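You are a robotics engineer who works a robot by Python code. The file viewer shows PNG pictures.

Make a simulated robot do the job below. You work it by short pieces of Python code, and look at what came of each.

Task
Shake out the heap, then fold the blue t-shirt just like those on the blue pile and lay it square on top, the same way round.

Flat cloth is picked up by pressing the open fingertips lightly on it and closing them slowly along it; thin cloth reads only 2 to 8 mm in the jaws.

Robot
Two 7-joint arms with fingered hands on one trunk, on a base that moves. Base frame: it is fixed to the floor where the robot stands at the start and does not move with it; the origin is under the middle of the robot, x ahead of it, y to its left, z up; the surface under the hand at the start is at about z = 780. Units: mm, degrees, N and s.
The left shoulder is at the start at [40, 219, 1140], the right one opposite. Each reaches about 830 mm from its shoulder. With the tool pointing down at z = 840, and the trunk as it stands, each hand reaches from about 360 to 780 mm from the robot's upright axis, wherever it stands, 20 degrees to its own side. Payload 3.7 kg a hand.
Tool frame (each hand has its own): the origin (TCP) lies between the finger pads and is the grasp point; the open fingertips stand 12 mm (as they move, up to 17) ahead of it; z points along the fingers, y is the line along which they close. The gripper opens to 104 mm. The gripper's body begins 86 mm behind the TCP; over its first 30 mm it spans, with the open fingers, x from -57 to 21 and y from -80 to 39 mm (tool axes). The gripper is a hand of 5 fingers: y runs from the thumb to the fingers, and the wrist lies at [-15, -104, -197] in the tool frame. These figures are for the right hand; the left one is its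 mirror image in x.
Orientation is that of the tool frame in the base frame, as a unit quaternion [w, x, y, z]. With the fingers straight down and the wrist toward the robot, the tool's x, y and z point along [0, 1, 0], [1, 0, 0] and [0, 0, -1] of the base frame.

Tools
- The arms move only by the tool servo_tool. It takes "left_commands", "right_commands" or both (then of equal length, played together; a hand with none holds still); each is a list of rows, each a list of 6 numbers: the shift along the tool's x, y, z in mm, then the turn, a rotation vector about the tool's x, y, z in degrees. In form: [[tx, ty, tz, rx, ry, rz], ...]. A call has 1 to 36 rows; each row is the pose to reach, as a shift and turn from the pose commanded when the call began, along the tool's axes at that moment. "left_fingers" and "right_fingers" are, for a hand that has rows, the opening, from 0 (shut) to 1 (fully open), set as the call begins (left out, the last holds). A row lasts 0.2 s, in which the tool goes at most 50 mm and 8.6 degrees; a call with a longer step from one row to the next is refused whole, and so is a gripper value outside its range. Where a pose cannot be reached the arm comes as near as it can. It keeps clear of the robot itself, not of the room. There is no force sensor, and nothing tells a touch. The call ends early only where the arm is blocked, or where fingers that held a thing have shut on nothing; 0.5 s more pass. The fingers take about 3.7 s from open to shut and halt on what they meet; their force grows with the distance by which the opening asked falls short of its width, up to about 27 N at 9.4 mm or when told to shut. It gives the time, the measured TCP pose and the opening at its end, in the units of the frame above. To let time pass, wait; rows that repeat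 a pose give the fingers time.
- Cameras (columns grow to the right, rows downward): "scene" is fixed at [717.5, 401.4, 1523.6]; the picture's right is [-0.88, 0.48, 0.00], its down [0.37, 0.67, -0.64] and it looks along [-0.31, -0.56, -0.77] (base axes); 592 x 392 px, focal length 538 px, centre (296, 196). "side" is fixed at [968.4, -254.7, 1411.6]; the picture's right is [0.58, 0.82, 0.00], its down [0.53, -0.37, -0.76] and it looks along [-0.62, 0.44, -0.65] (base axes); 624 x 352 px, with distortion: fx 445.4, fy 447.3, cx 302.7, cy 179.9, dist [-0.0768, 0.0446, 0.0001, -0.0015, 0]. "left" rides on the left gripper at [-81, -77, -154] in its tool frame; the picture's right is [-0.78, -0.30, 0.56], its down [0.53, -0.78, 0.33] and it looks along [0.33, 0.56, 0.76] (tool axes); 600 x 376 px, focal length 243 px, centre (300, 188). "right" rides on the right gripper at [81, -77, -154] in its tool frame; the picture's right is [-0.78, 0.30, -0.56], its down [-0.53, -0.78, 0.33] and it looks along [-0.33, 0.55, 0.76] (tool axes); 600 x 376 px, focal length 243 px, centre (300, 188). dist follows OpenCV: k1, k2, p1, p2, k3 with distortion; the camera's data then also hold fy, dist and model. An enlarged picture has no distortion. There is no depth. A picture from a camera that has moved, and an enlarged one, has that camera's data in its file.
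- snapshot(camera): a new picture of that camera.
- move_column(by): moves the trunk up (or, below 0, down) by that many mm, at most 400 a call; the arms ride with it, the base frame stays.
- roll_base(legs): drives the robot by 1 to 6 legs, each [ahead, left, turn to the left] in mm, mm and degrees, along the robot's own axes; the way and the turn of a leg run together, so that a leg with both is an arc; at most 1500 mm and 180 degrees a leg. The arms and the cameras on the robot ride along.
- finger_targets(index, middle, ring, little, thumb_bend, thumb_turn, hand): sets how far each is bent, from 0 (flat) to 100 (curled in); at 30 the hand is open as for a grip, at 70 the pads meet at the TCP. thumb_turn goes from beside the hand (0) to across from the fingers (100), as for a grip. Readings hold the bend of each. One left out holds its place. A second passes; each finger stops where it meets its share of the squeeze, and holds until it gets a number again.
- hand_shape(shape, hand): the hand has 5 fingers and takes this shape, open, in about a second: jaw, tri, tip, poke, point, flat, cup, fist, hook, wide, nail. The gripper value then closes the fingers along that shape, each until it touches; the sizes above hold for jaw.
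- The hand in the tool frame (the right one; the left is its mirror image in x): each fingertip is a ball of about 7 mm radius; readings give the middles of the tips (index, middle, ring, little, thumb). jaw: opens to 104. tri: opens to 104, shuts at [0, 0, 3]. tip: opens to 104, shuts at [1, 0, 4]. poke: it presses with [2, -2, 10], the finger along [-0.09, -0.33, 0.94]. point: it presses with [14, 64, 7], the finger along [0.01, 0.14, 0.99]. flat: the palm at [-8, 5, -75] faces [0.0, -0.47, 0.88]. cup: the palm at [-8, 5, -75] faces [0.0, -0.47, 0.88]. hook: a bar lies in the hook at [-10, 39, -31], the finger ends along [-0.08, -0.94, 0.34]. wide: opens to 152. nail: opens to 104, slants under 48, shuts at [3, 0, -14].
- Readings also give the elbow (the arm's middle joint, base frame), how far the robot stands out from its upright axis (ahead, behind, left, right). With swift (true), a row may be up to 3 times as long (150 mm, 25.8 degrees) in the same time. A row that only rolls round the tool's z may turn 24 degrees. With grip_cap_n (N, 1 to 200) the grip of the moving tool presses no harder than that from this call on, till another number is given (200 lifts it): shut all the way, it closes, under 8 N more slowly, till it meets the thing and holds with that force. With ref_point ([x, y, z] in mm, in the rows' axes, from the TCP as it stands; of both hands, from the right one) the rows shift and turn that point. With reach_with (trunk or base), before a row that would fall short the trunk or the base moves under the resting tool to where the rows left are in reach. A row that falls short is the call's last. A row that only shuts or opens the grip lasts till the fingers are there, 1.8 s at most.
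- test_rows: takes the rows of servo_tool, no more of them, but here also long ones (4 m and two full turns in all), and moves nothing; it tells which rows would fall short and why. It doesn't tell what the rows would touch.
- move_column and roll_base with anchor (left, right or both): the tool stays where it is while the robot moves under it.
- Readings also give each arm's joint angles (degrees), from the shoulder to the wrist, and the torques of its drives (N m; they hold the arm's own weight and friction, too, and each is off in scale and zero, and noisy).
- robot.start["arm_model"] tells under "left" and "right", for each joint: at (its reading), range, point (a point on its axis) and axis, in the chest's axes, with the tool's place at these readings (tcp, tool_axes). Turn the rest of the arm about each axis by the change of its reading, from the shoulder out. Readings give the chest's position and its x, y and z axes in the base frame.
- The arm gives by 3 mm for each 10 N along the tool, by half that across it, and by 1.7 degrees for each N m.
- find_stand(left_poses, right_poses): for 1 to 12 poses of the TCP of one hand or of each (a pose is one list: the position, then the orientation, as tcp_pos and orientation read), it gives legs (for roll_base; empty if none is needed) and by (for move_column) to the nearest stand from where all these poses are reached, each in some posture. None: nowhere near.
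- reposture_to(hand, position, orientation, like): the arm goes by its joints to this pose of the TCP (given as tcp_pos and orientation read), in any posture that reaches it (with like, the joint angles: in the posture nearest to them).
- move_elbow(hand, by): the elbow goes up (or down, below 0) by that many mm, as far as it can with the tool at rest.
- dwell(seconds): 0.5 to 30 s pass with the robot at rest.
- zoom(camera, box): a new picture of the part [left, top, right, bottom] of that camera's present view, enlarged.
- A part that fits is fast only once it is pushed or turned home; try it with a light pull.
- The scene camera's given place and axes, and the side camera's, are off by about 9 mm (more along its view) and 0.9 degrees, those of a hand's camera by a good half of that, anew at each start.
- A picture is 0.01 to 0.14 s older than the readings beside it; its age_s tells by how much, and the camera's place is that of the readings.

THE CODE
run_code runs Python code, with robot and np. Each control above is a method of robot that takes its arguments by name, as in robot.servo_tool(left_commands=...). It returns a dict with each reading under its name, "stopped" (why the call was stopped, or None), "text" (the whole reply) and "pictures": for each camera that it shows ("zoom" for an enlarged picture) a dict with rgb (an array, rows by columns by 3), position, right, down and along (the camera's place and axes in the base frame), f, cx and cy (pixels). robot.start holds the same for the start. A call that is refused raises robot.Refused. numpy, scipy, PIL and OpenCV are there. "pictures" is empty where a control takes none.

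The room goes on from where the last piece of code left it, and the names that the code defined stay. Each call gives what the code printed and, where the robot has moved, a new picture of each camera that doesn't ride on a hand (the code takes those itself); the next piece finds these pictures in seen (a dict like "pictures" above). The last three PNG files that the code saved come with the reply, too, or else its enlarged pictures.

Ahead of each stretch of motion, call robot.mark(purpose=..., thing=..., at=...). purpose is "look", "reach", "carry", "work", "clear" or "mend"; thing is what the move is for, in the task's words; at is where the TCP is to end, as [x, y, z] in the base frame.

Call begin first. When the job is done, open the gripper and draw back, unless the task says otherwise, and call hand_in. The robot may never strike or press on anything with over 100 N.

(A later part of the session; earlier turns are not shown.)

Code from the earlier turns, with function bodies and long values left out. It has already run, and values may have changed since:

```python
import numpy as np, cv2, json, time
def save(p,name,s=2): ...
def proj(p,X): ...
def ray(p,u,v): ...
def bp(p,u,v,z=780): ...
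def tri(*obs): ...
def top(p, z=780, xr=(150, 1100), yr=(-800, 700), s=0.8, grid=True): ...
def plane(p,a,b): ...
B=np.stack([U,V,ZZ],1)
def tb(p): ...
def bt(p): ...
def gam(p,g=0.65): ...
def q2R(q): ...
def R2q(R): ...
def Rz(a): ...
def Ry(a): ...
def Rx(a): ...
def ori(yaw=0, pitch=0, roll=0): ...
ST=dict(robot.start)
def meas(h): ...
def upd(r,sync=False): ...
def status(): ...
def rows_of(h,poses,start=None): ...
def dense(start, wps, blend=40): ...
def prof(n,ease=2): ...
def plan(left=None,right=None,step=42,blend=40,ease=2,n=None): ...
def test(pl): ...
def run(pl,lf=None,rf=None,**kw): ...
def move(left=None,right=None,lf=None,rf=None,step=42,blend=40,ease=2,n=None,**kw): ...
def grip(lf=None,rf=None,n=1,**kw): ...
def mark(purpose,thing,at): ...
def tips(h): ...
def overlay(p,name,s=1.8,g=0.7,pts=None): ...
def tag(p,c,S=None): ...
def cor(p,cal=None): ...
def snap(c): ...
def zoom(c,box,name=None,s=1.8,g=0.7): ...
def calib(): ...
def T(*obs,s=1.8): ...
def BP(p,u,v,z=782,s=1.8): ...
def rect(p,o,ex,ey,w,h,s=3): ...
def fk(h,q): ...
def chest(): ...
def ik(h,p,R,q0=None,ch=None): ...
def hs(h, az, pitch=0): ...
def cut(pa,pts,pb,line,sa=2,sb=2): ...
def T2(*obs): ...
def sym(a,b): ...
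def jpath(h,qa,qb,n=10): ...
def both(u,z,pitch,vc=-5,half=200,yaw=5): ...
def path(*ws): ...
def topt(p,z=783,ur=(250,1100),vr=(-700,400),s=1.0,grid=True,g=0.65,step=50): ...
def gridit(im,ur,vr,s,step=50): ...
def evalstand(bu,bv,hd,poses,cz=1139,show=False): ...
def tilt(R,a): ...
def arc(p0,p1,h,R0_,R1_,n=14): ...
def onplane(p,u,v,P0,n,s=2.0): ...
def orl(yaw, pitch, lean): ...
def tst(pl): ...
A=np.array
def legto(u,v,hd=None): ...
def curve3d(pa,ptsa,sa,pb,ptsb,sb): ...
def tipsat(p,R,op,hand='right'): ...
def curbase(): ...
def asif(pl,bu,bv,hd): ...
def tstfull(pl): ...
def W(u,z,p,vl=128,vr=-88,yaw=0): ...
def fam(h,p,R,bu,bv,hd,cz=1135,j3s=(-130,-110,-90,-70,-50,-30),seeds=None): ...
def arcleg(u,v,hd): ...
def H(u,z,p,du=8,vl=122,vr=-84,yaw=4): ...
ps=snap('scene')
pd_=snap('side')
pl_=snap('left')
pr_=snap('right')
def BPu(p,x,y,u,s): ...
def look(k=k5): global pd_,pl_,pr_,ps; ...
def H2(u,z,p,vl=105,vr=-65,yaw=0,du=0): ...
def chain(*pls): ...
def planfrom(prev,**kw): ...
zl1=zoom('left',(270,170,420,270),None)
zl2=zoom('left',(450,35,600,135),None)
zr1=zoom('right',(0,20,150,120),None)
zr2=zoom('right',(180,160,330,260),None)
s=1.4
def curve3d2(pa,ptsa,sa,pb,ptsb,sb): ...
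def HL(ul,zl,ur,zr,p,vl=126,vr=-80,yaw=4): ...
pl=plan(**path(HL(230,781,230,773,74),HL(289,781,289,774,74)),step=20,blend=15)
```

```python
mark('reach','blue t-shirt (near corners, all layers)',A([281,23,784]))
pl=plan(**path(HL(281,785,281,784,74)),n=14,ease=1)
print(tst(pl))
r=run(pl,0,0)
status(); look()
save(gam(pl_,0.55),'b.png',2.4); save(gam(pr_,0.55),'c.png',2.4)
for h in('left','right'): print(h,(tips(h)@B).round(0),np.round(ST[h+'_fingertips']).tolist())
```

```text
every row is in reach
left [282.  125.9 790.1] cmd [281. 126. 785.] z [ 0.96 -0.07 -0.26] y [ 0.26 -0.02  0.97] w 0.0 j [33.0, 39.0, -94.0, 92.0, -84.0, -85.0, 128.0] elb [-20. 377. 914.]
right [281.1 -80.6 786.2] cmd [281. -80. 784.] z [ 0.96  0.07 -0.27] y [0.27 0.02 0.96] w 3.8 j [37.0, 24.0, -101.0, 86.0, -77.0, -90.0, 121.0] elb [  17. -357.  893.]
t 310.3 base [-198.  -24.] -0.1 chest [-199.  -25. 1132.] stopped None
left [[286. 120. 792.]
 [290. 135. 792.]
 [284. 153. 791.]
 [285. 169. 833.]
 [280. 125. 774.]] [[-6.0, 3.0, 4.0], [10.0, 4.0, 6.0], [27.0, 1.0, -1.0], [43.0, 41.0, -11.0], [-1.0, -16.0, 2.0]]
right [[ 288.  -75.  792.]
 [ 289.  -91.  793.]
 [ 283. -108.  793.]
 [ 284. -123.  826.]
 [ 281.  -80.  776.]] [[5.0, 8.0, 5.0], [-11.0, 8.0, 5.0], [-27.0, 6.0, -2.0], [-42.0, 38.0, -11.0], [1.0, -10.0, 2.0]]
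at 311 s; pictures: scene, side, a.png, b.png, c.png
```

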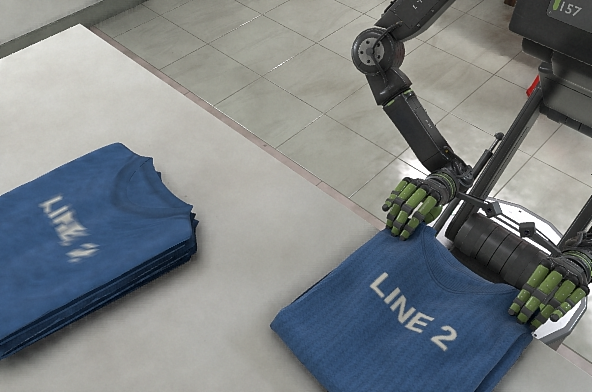

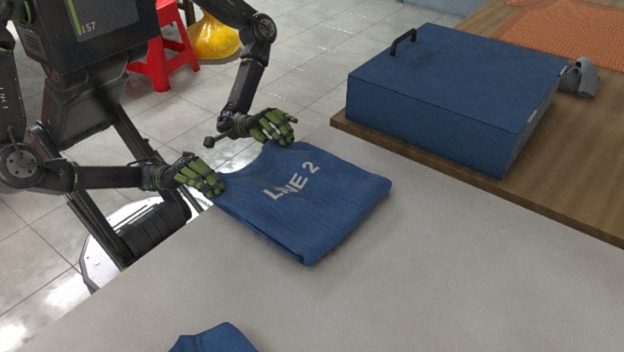

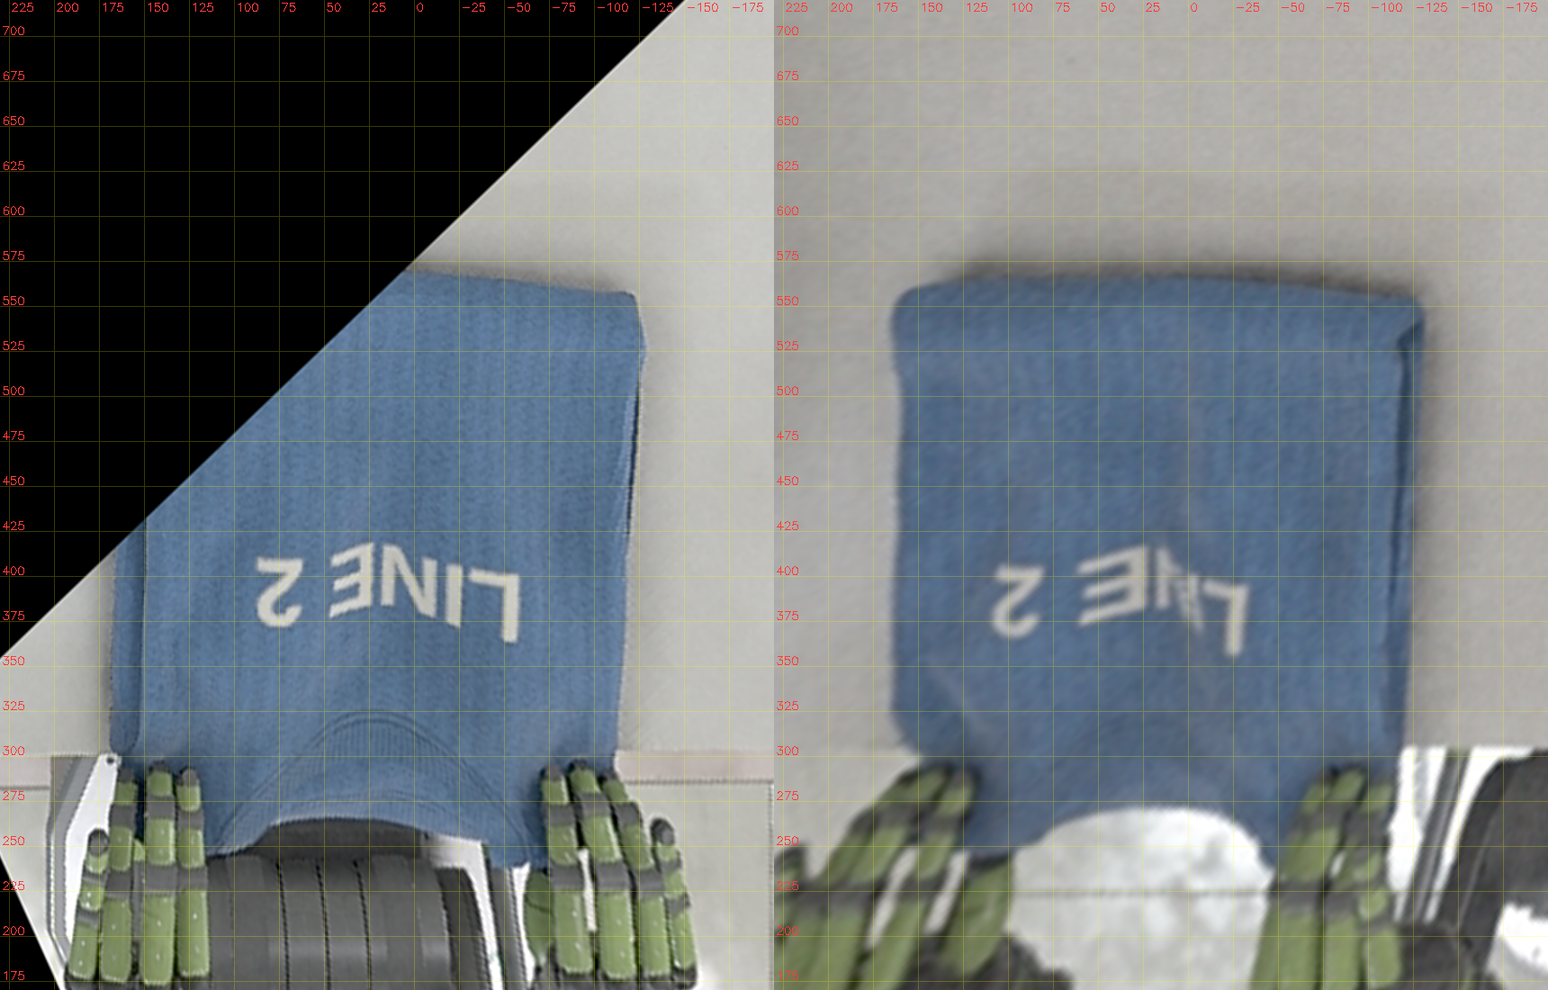

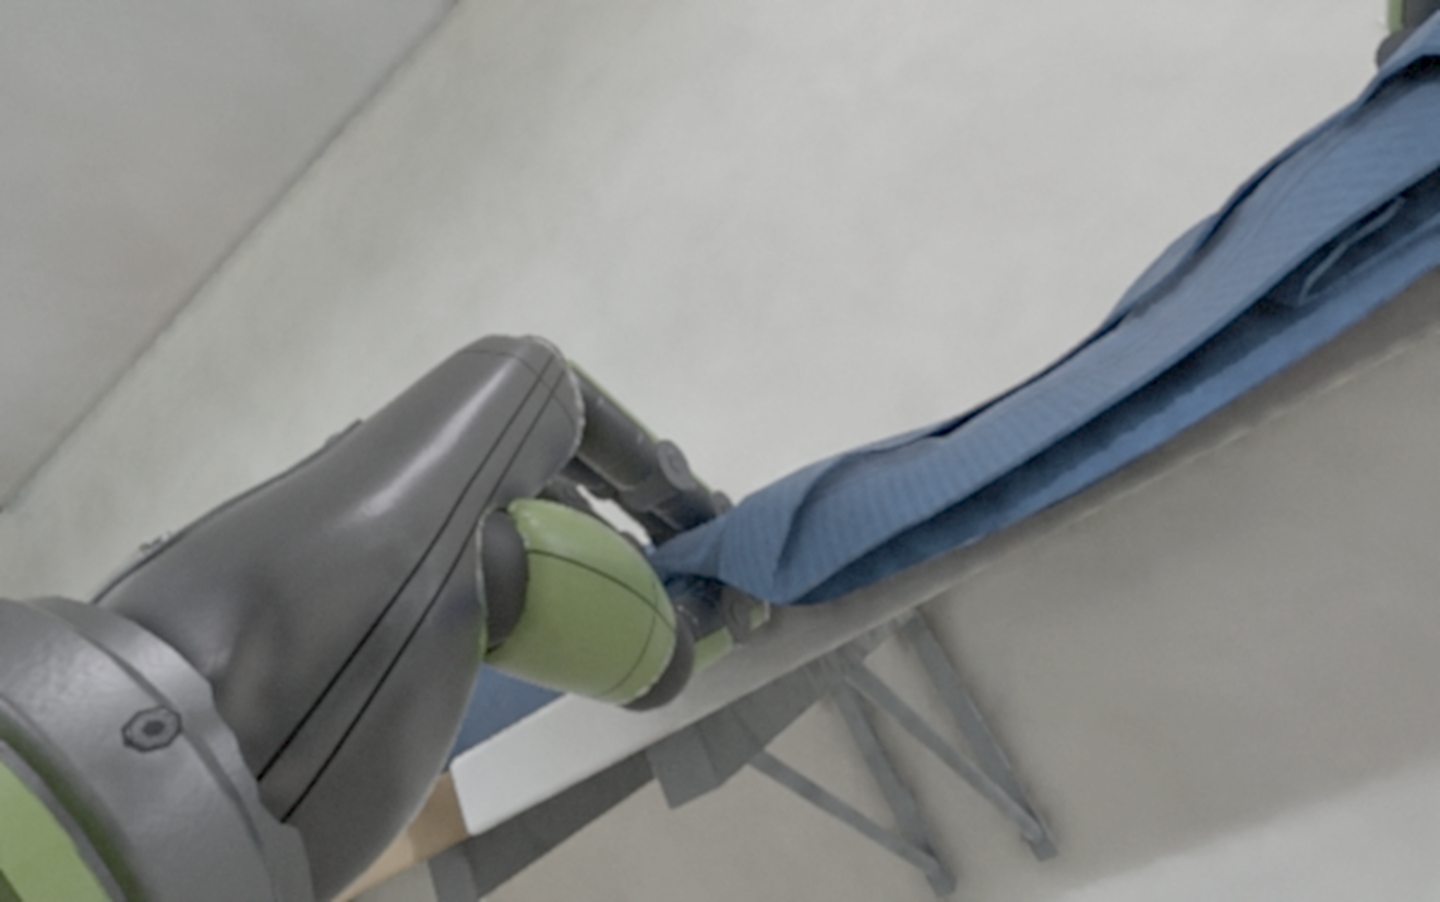

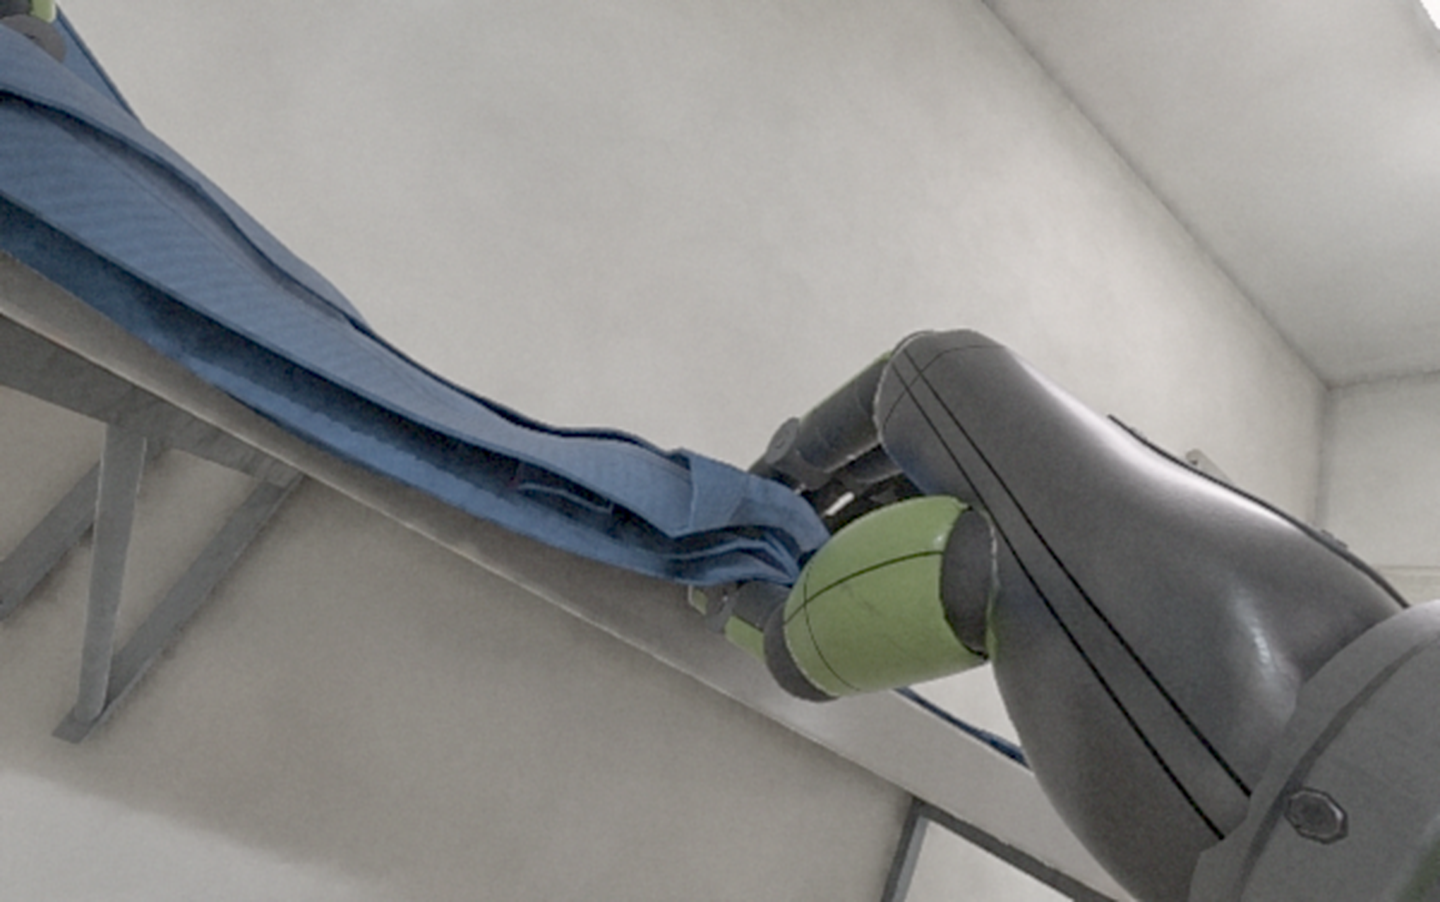

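```python
def HP(u,z,p): return HL(u,z,u,z,p)
p1=plan(**path(HP(280,812,72),HP(306,865,64),HP(345,912,57)),step=24,blend=25)
p2=planfrom(p1,**path(HP(380,948,52),HP(450,1010,44),HP(520,1075,38),HP(530,1165,35)),step=40,blend=40)
print(tstfull(chain(p1,p2)))
mark('carry','blue t-shirt',A([530,23,1165]))
if 'every row' in tst(chain(p1,p2)):
    r=run(p1)
    status(); look()
    for h in('left','right'): print(h,np.round(ST[h+'_fingertips']).tolist())
```

```text
every row is in reach
left fingertips at the last pose, as now bent (base frame): [[476.0, 269.0, 1164.0], [474.0, 285.0, 1163.0], [464.0, 301.0, 1166.0], [485.0, 322.0, 1198.0], [458.0, 270.0, 1155.0]]
right fingertips at the last pose, as now bent (base frame): [[537.0, 85.0, 1166.0], [543.0, 71.0, 1165.0], [543.0, 54.0, 1170.0], [568.0, 48.0, 1197.0], [523.0, 75.0, 1158.0]]
left [345.1 125.5 912.6] cmd [345. 126. 912.] z [ 0.84 -0.06 -0.54] y [ 0.54 -0.04  0.84] w 0.0 j [49.0, 50.0, -83.0, 119.0, -43.0, -67.0, 101.0] elb [ 10. 421. 989.]
right [344.4 -81.  911.7] cmd [345. -80. 912.] z [ 0.84  0.06 -0.54] y [0.54 0.04 0.84] w 0.0 j [53.0, 32.0, -88.0, 113.0, -41.0, -78.0, 95.0] elb [  64. -398.  965.]
t 313.2 base [-198.  -25.] -0.1 chest [-197.  -25. 1132.] stopped None
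left [[-6.0, 3.0, 4.0], [10.0, 3.0, 5.0], [27.0, -1.0, -1.0], [43.0, 41.0, -11.0], [-2.0, -16.0, 4.0]]
right [[6.0, 7.0, 5.0], [-15.0, 5.0, 6.0], [-27.0, 2.0, -2.0], [-42.0, 40.0, -13.0], [0.0, -11.0, 2.0]]
at 314 s; pictures: scene, side, a.png, b.png, c.png
```

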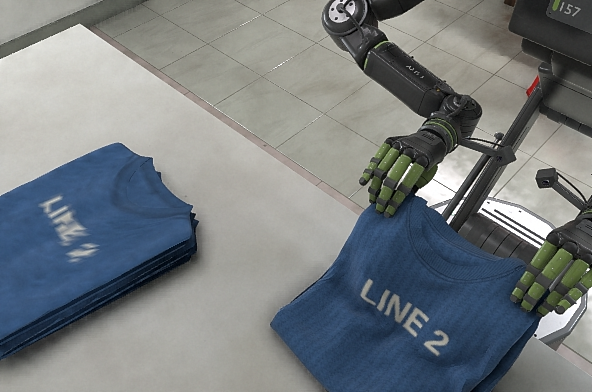

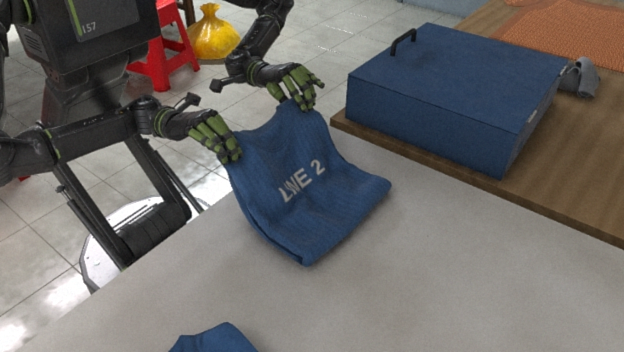

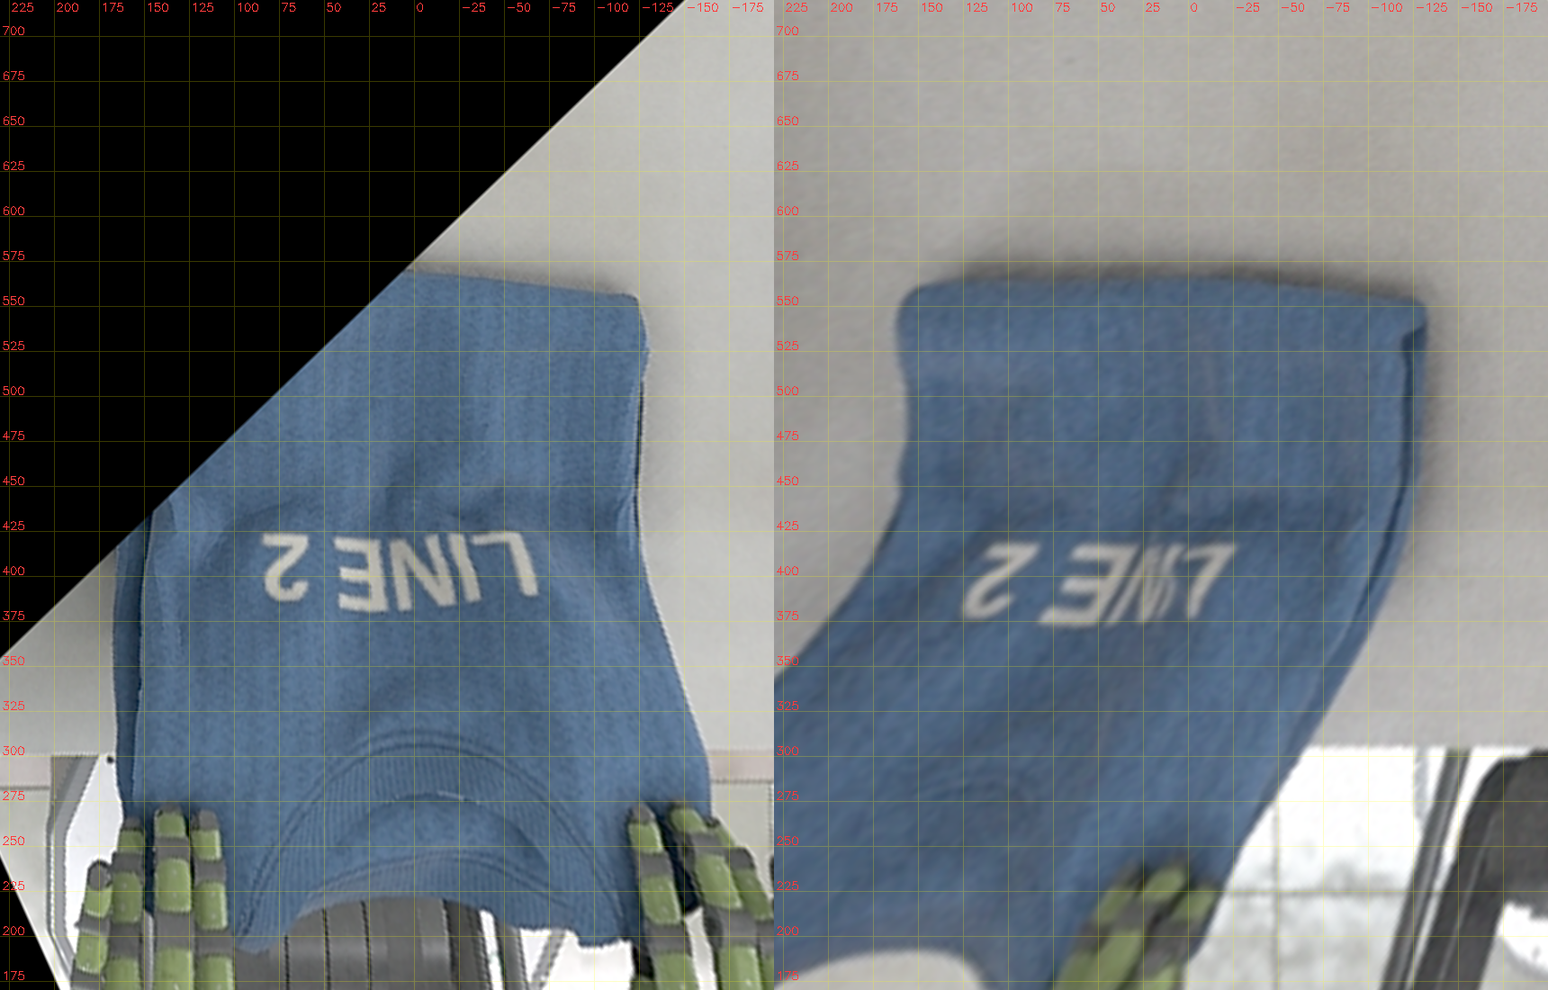

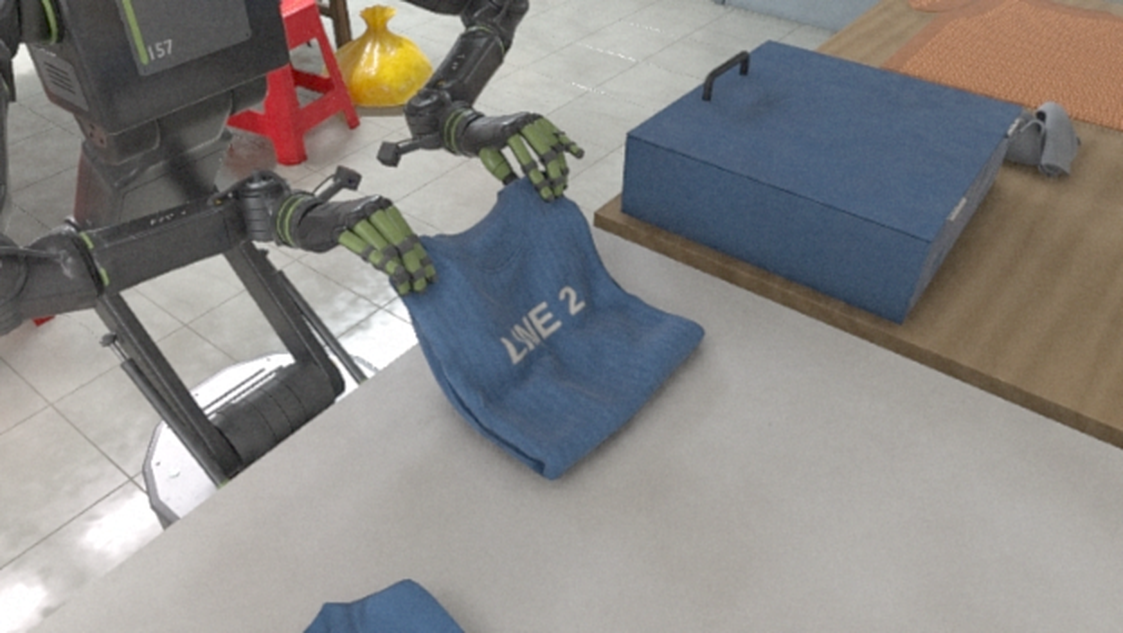

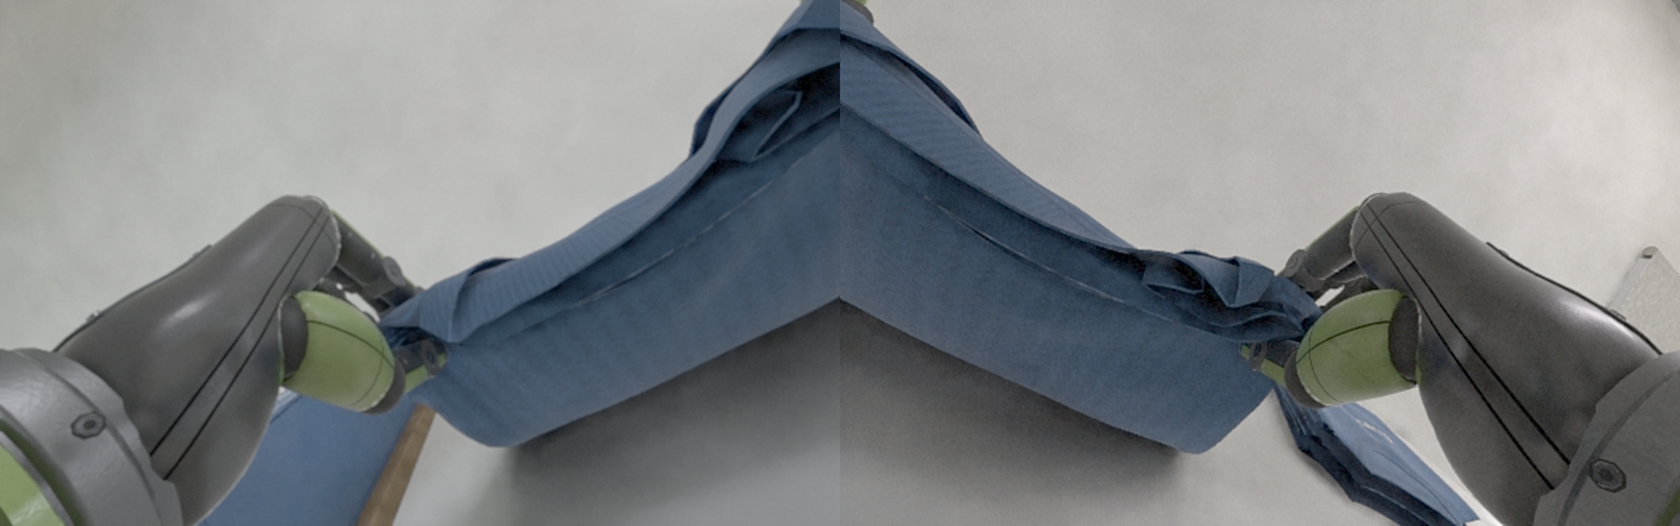

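```python
HD=-7.0
dA=A([np.cos(np.radians(-8.6)),np.sin(np.radians(-8.6)),0]); 
PF=A([845,-499,0.])   # pile far edge centre
def PP(off,z,p,side=0.0,hd=None,half=103):
    hd=HD if hd is None else hd
    n=Rz(hd)@A([0,1.,0]); c=PF-off*dA+side*n+A([0,0,z])
    return {'left':(c+half*n,ori(hd-4,p)),'right':(c-half*n,ori(hd+4,p))}
cF=PF-20*dA
bs=cF-Rz(HD)@A([728,48,0]); print('stand',bs.round())
p2=plan(**path(HP(380,948,54),HP(450,1010,48),HP(520,1075,43),HP(530,1165,42)),step=40,blend=40)
lay=path(PP(20,1165,42),PP(20,1125,42),PP(60,1100,43),PP(120,1052,46),PP(190,985,50),PP(250,912,55),PP(278,868,57),PP(290,846,58),PP(370,870,55),PP(400,960,45))
pl=chain(p2,asif(lay,bs[0],bs[1],HD))
print(len(pl['left']),tstfull(pl).split('\n')[:6])
if 'every row' in tst(pl):
    mark('carry','blue t-shirt',A([530,23,1165]))
    r=run(p2); status(); look()
    save(gam(ps,0.7),'a.png',1.8)
```

```text
stand [  97. -455.    0.]
21 ['left hand would fall short: row 21 (row 21: joint 4 at its end (1 is at the shoulder); short by 68.0 mm and 7.0 degrees; the last pose is in reach with the trunk moved by 100.0 mm; with reach_with the robot looks for a place from which the rows are in reach)', 'right hand would fall short: row 21 (row 21: joint 4 at its end (1 is at the shoulder); short by 27.0 mm and 3.0 degrees; the last pose is in reach with the trunk moved by 100.0 mm; with reach_with the robot looks for a place from which the rows are in reach)', 'left fingertips at the last pose, as now bent (base frame): [[110.0, 169.0, 960.0], [107.0, 185.0, 958.0], [97.0, 200.0, 960.0], [114.0, 220.0, 997.0], [95.0, 171.0, 947.0]]', 'right fingertips at the last pose, as now bent (base frame): [[170.0, -15.0, 961.0], [174.0, -29.0, 958.0], [174.0, -48.0, 962.0], [197.0, -55.0, 996.0], [158.0, -24.0,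 950.0]]']
at 317 s; pictures: scene, side
```

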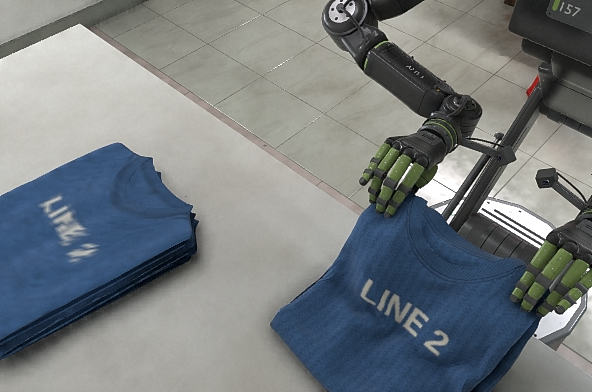

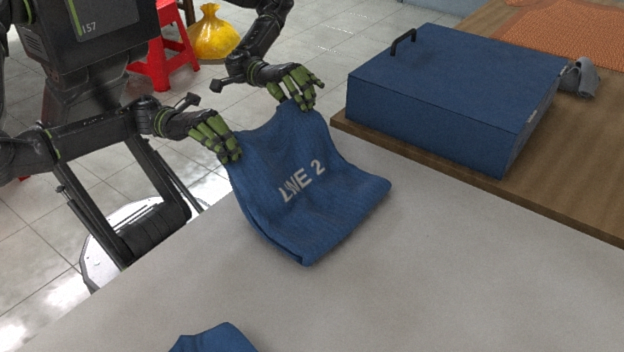

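```python
mark('carry','blue t-shirt',A([530,23,1165]))
r=run(p2); status(); look()
save(gam(ps,0.7),'a.png',1.8)
```

```text
left [ 530.1  125.3 1165.3] cmd [ 530.  126. 1165.] z [ 0.67 -0.05 -0.74] y [ 0.74 -0.05  0.67] w 0.0 j [96.0, 33.0, -77.0, 81.0, 31.0, -52.0, 58.0] elb [ 115.  350. 1161.]
right [ 529.2  -80.5 1164.2] cmd [ 530.  -80. 1165.] z [ 0.67  0.04 -0.74] y [0.74 0.05 0.67] w 0.0 j [93.0, 19.0, -72.0, 75.0, 23.0, -60.0, 60.0] elb [ 146. -330. 1150.]
t 319.7 base [-198.  -25.] -0.1 chest [-195.  -25. 1129.] stopped None
at 320 s; pictures: scene, side, b.png, c.png, a.png
```

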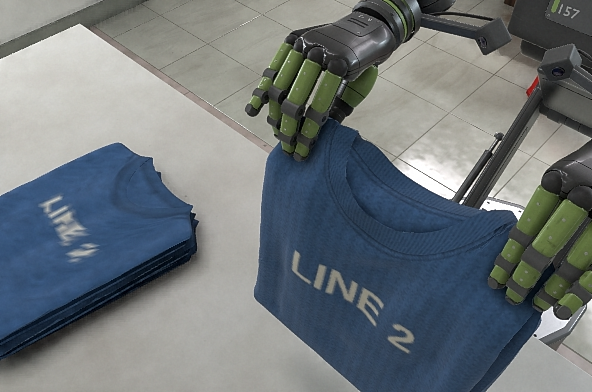

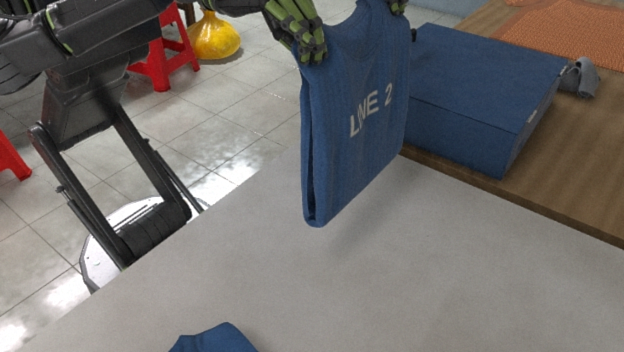

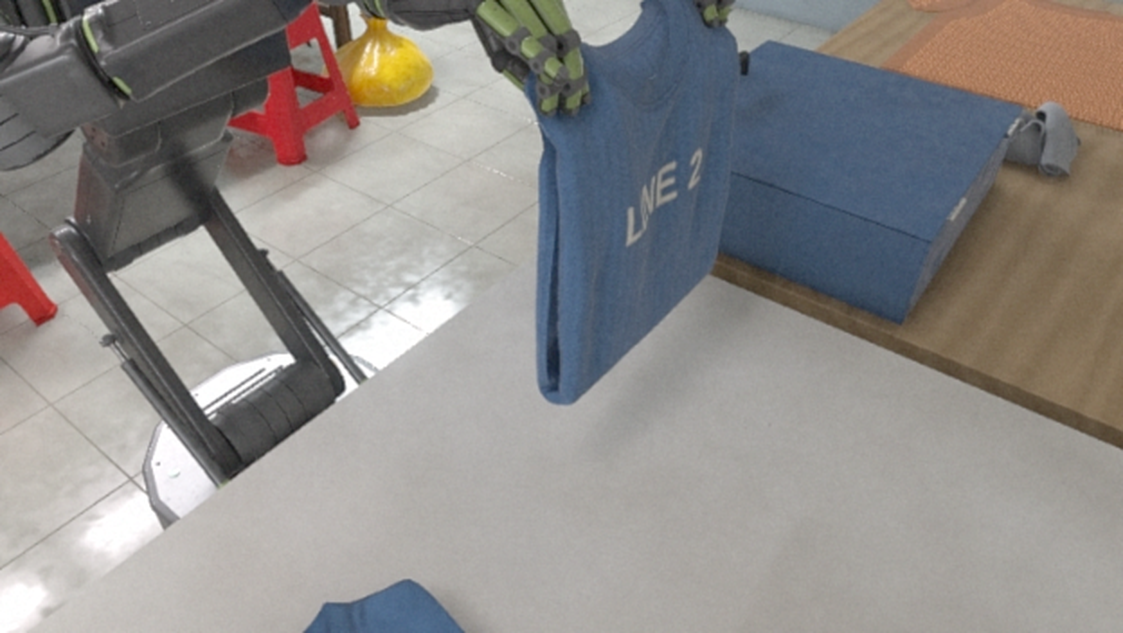

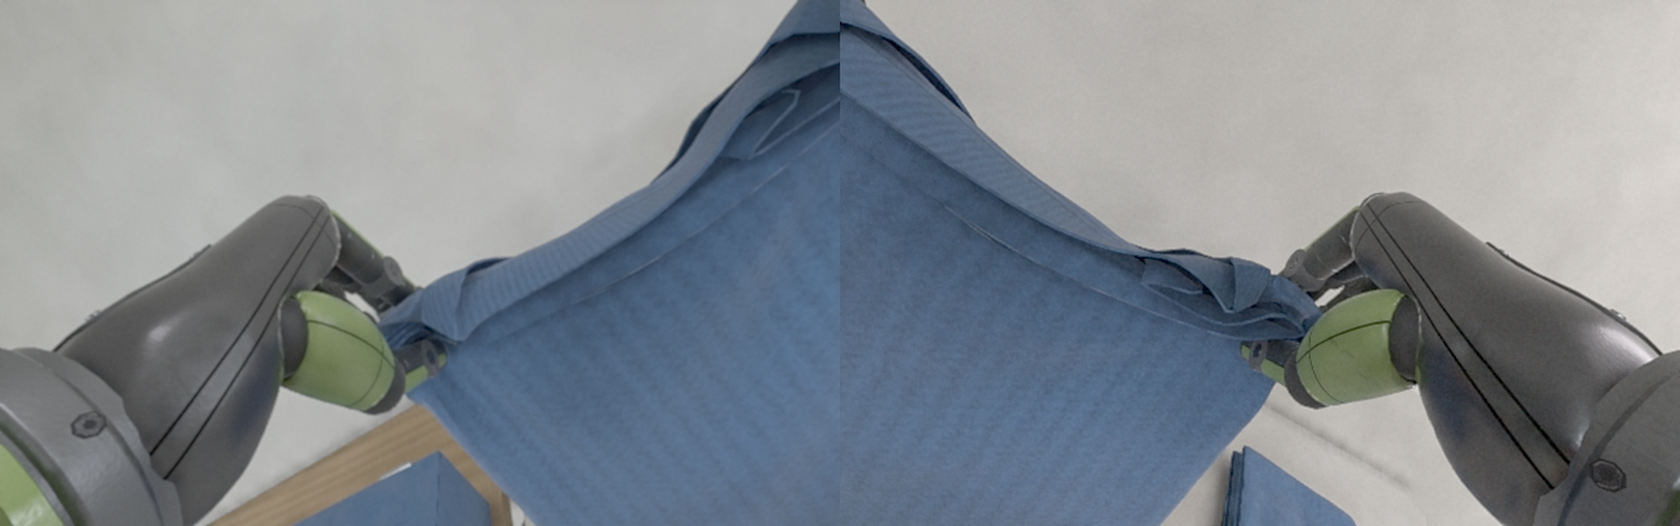

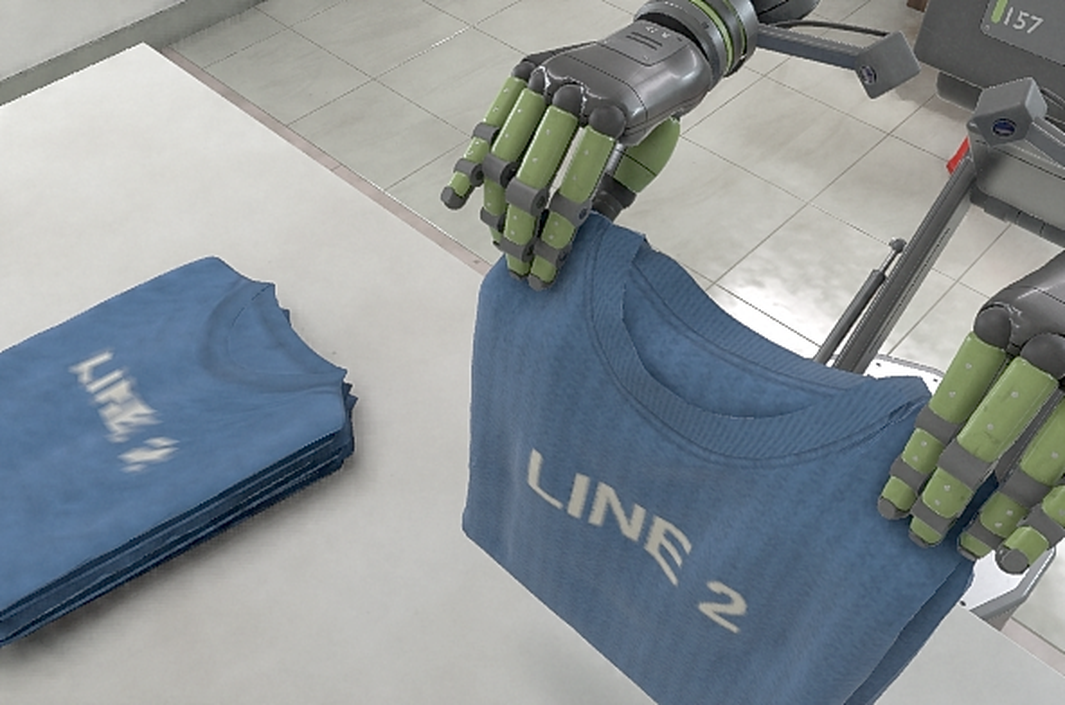

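```python
Cr=T2((ps,464,530,1.8),(pd_,572,401,1.8))
print('bottom left by side',[BPu(pd_,716,266,u,1.8).round().tolist() for u in(540,550,560)])
print('bottom by scene',[BPu(ps,657,703,u,1.8).round().tolist() for u in(540,550,560)])
print('loop',[BP(pd_,x,y,Cr[2]+8,1.8).round().tolist() for x,y in((540,388),(577,398))])
zr=zoom('right',(250,290,400,376),'a.png',1.6,0.6)
print('pile corner',BP(pr_,405,447,826,1.4).round(),BP(pr_,512,523,826,1.4).round())
```

```text
[ 569.5 -121.6  905. ] [[1.2, -1.9], [1.5, 1.1]]
bottom left by side [[540.0, 202.0, 854.0], [550.0, 179.0, 871.0], [560.0, 155.0, 889.0]]
bottom by scene [[540.0, 45.0, 812.0], [550.0, 50.0, 839.0], [560.0, 54.0, 867.0]]
loop [[539.0, -132.0, 913.0], [572.0, -122.0, 913.0]]
pile corner [ 861. -356.  826.] [ 811. -613.  826.]
at 321 s; pictures: a.png
```

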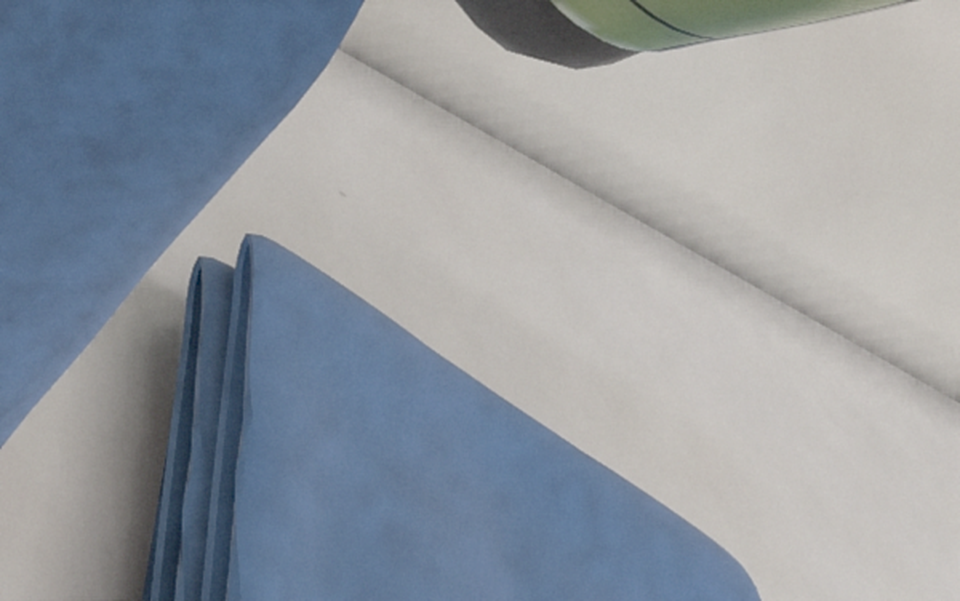

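```python
for z in(820,826):
    print(z,[BP(zr,x,y,z,1.6).round().tolist()[:2] for x,y in((248,235),(350,290),(500,395),(690,520),(745,565),(760,598),(240,400),(226,595))])
print('lower',[BP(zr,x,y,800,1.6).round().tolist()[:2] for x,y in((200,257),(175,400),(150,595))])
zs=zoom('scene',(0,130,260,370),'a.png',2.0,0.6)
save(topt(ps,z=826,ur=(440,920),vr=(-660,-260),s=2,step=25),'b.png',1.0)
zd=zoom('side',(140,300,290,352),'c.png',1.6,0.6)
```

```text
820 [[870.0, -359.0], [869.0, -414.0], [854.0, -495.0], [840.0, -602.0], [830.0, -632.0], [817.0, -634.0], [791.0, -349.0], [719.0, -338.0]]
826 [[862.0, -354.0], [861.0, -408.0], [847.0, -487.0], [833.0, -593.0], [824.0, -622.0], [811.0, -625.0], [785.0, -344.0], [714.0, -333.0]]
lower [[870.0, -349.0], [799.0, -335.0], [726.0, -323.0]]
at 321 s; pictures: a.png, b.png, c.png
```

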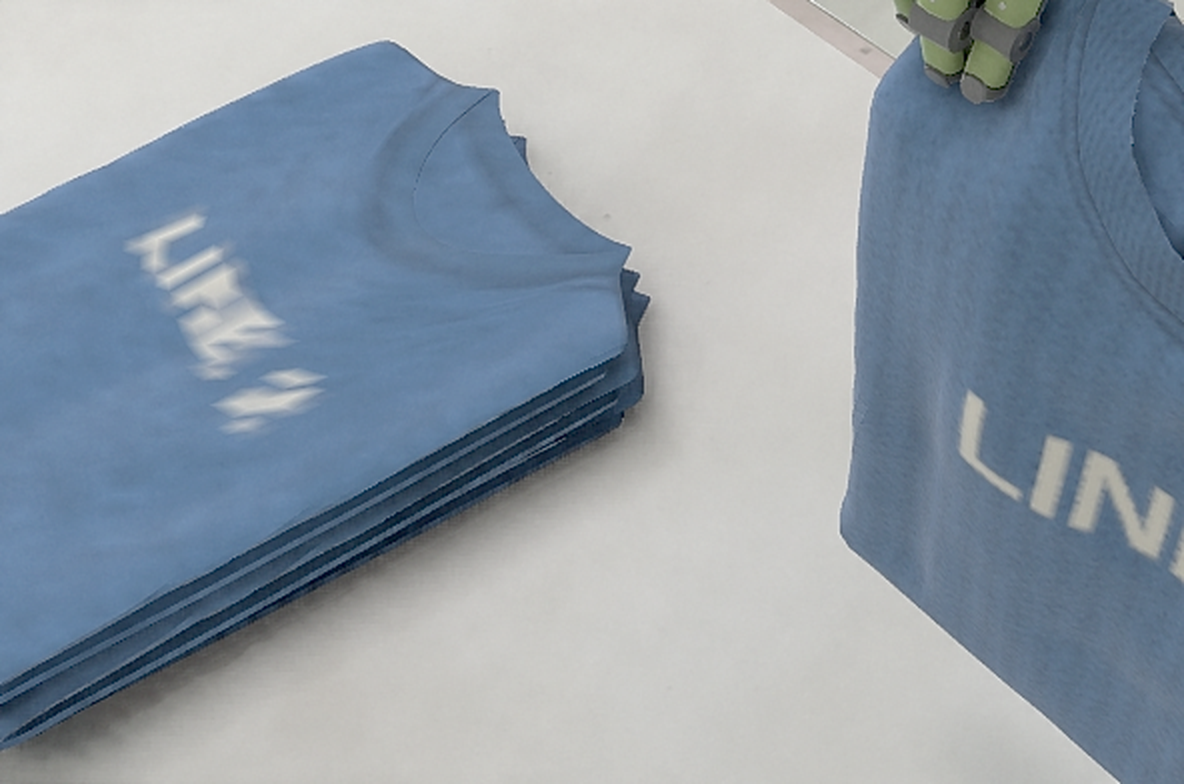

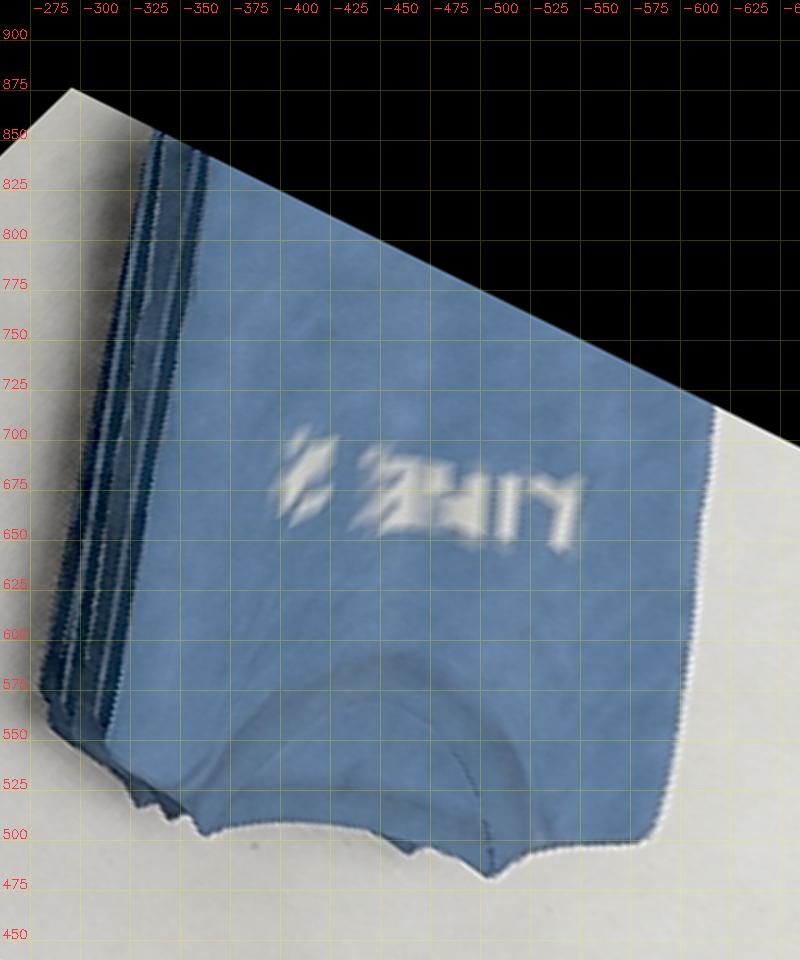

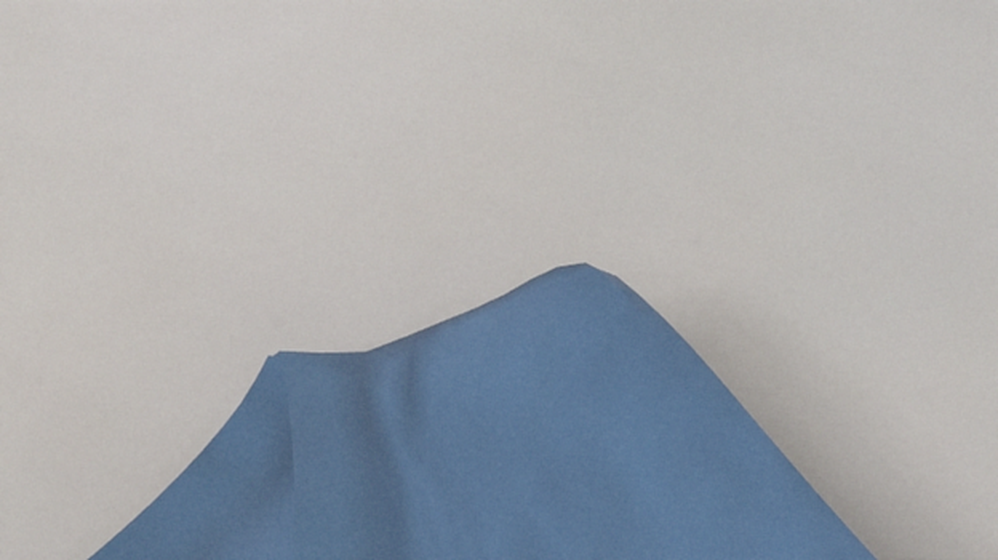

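```python
PF=A([846,-497,0.])
n_=Rz(HD)@A([0,1.,0]); cF=PF-22*dA+7*n_
bs=cF-Rz(HD)@A([728,48,0]); print('stand',bs.round())
leg=arcleg(bs[0],bs[1],HD); print(leg, {k:v for k,v in ST.items() if 'stand' in k or 'out' in k})
mark('carry','blue t-shirt',A([cF[0],cF[1],1165]))
r=robot.roll_base(legs=[leg]); upd(r,True); status()
ps=snap('scene'); pd_=snap('side'); pl_=snap('left'); pr_=snap('right')
save(gam(ps,0.7),'a.png',1.8); save(gam(pd_,0.7),'b.png',1.8); save(np.hstack([gam(pl_,0.6),gam(pr_,0.6)]),'c.png',1.4)
```

```text
stand [  97. -446.    0.]
[320.005419474561, -402.30126332481063, -6.899999999999999] {'stands out': [760.0, 360.0, 450.0, 380.0], "right joints allow a turn about the tool's z of": [80.0, -90.0], "left joints allow a turn about the tool's z of": [30.0, -100.0]}
left [ 836.4 -385.7 1164.4] cmd [ 836.4 -385.7 1164.4] z [ 0.66 -0.12 -0.74] y [ 0.73 -0.14  0.67] w 0.0 j [95.0, 33.0, -77.0, 81.0, 31.0, -52.0, 58.0] elb [ 452. -113. 1160.]
right [ 812.1 -589.9 1164.1] cmd [ 812.1 -589.9 1164.1] z [ 0.67 -0.03 -0.74] y [ 0.74 -0.04  0.67] w 0.0 j [93.0, 19.0, -72.0, 75.0, 23.0, -60.0, 61.0] elb [ 402. -793. 1150.]
t 324.5 base [  92. -453.] -6.8 chest [  99. -451. 1129.] stopped None
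at 325 s; pictures: scene, side, a.png, b.png, c.png
```

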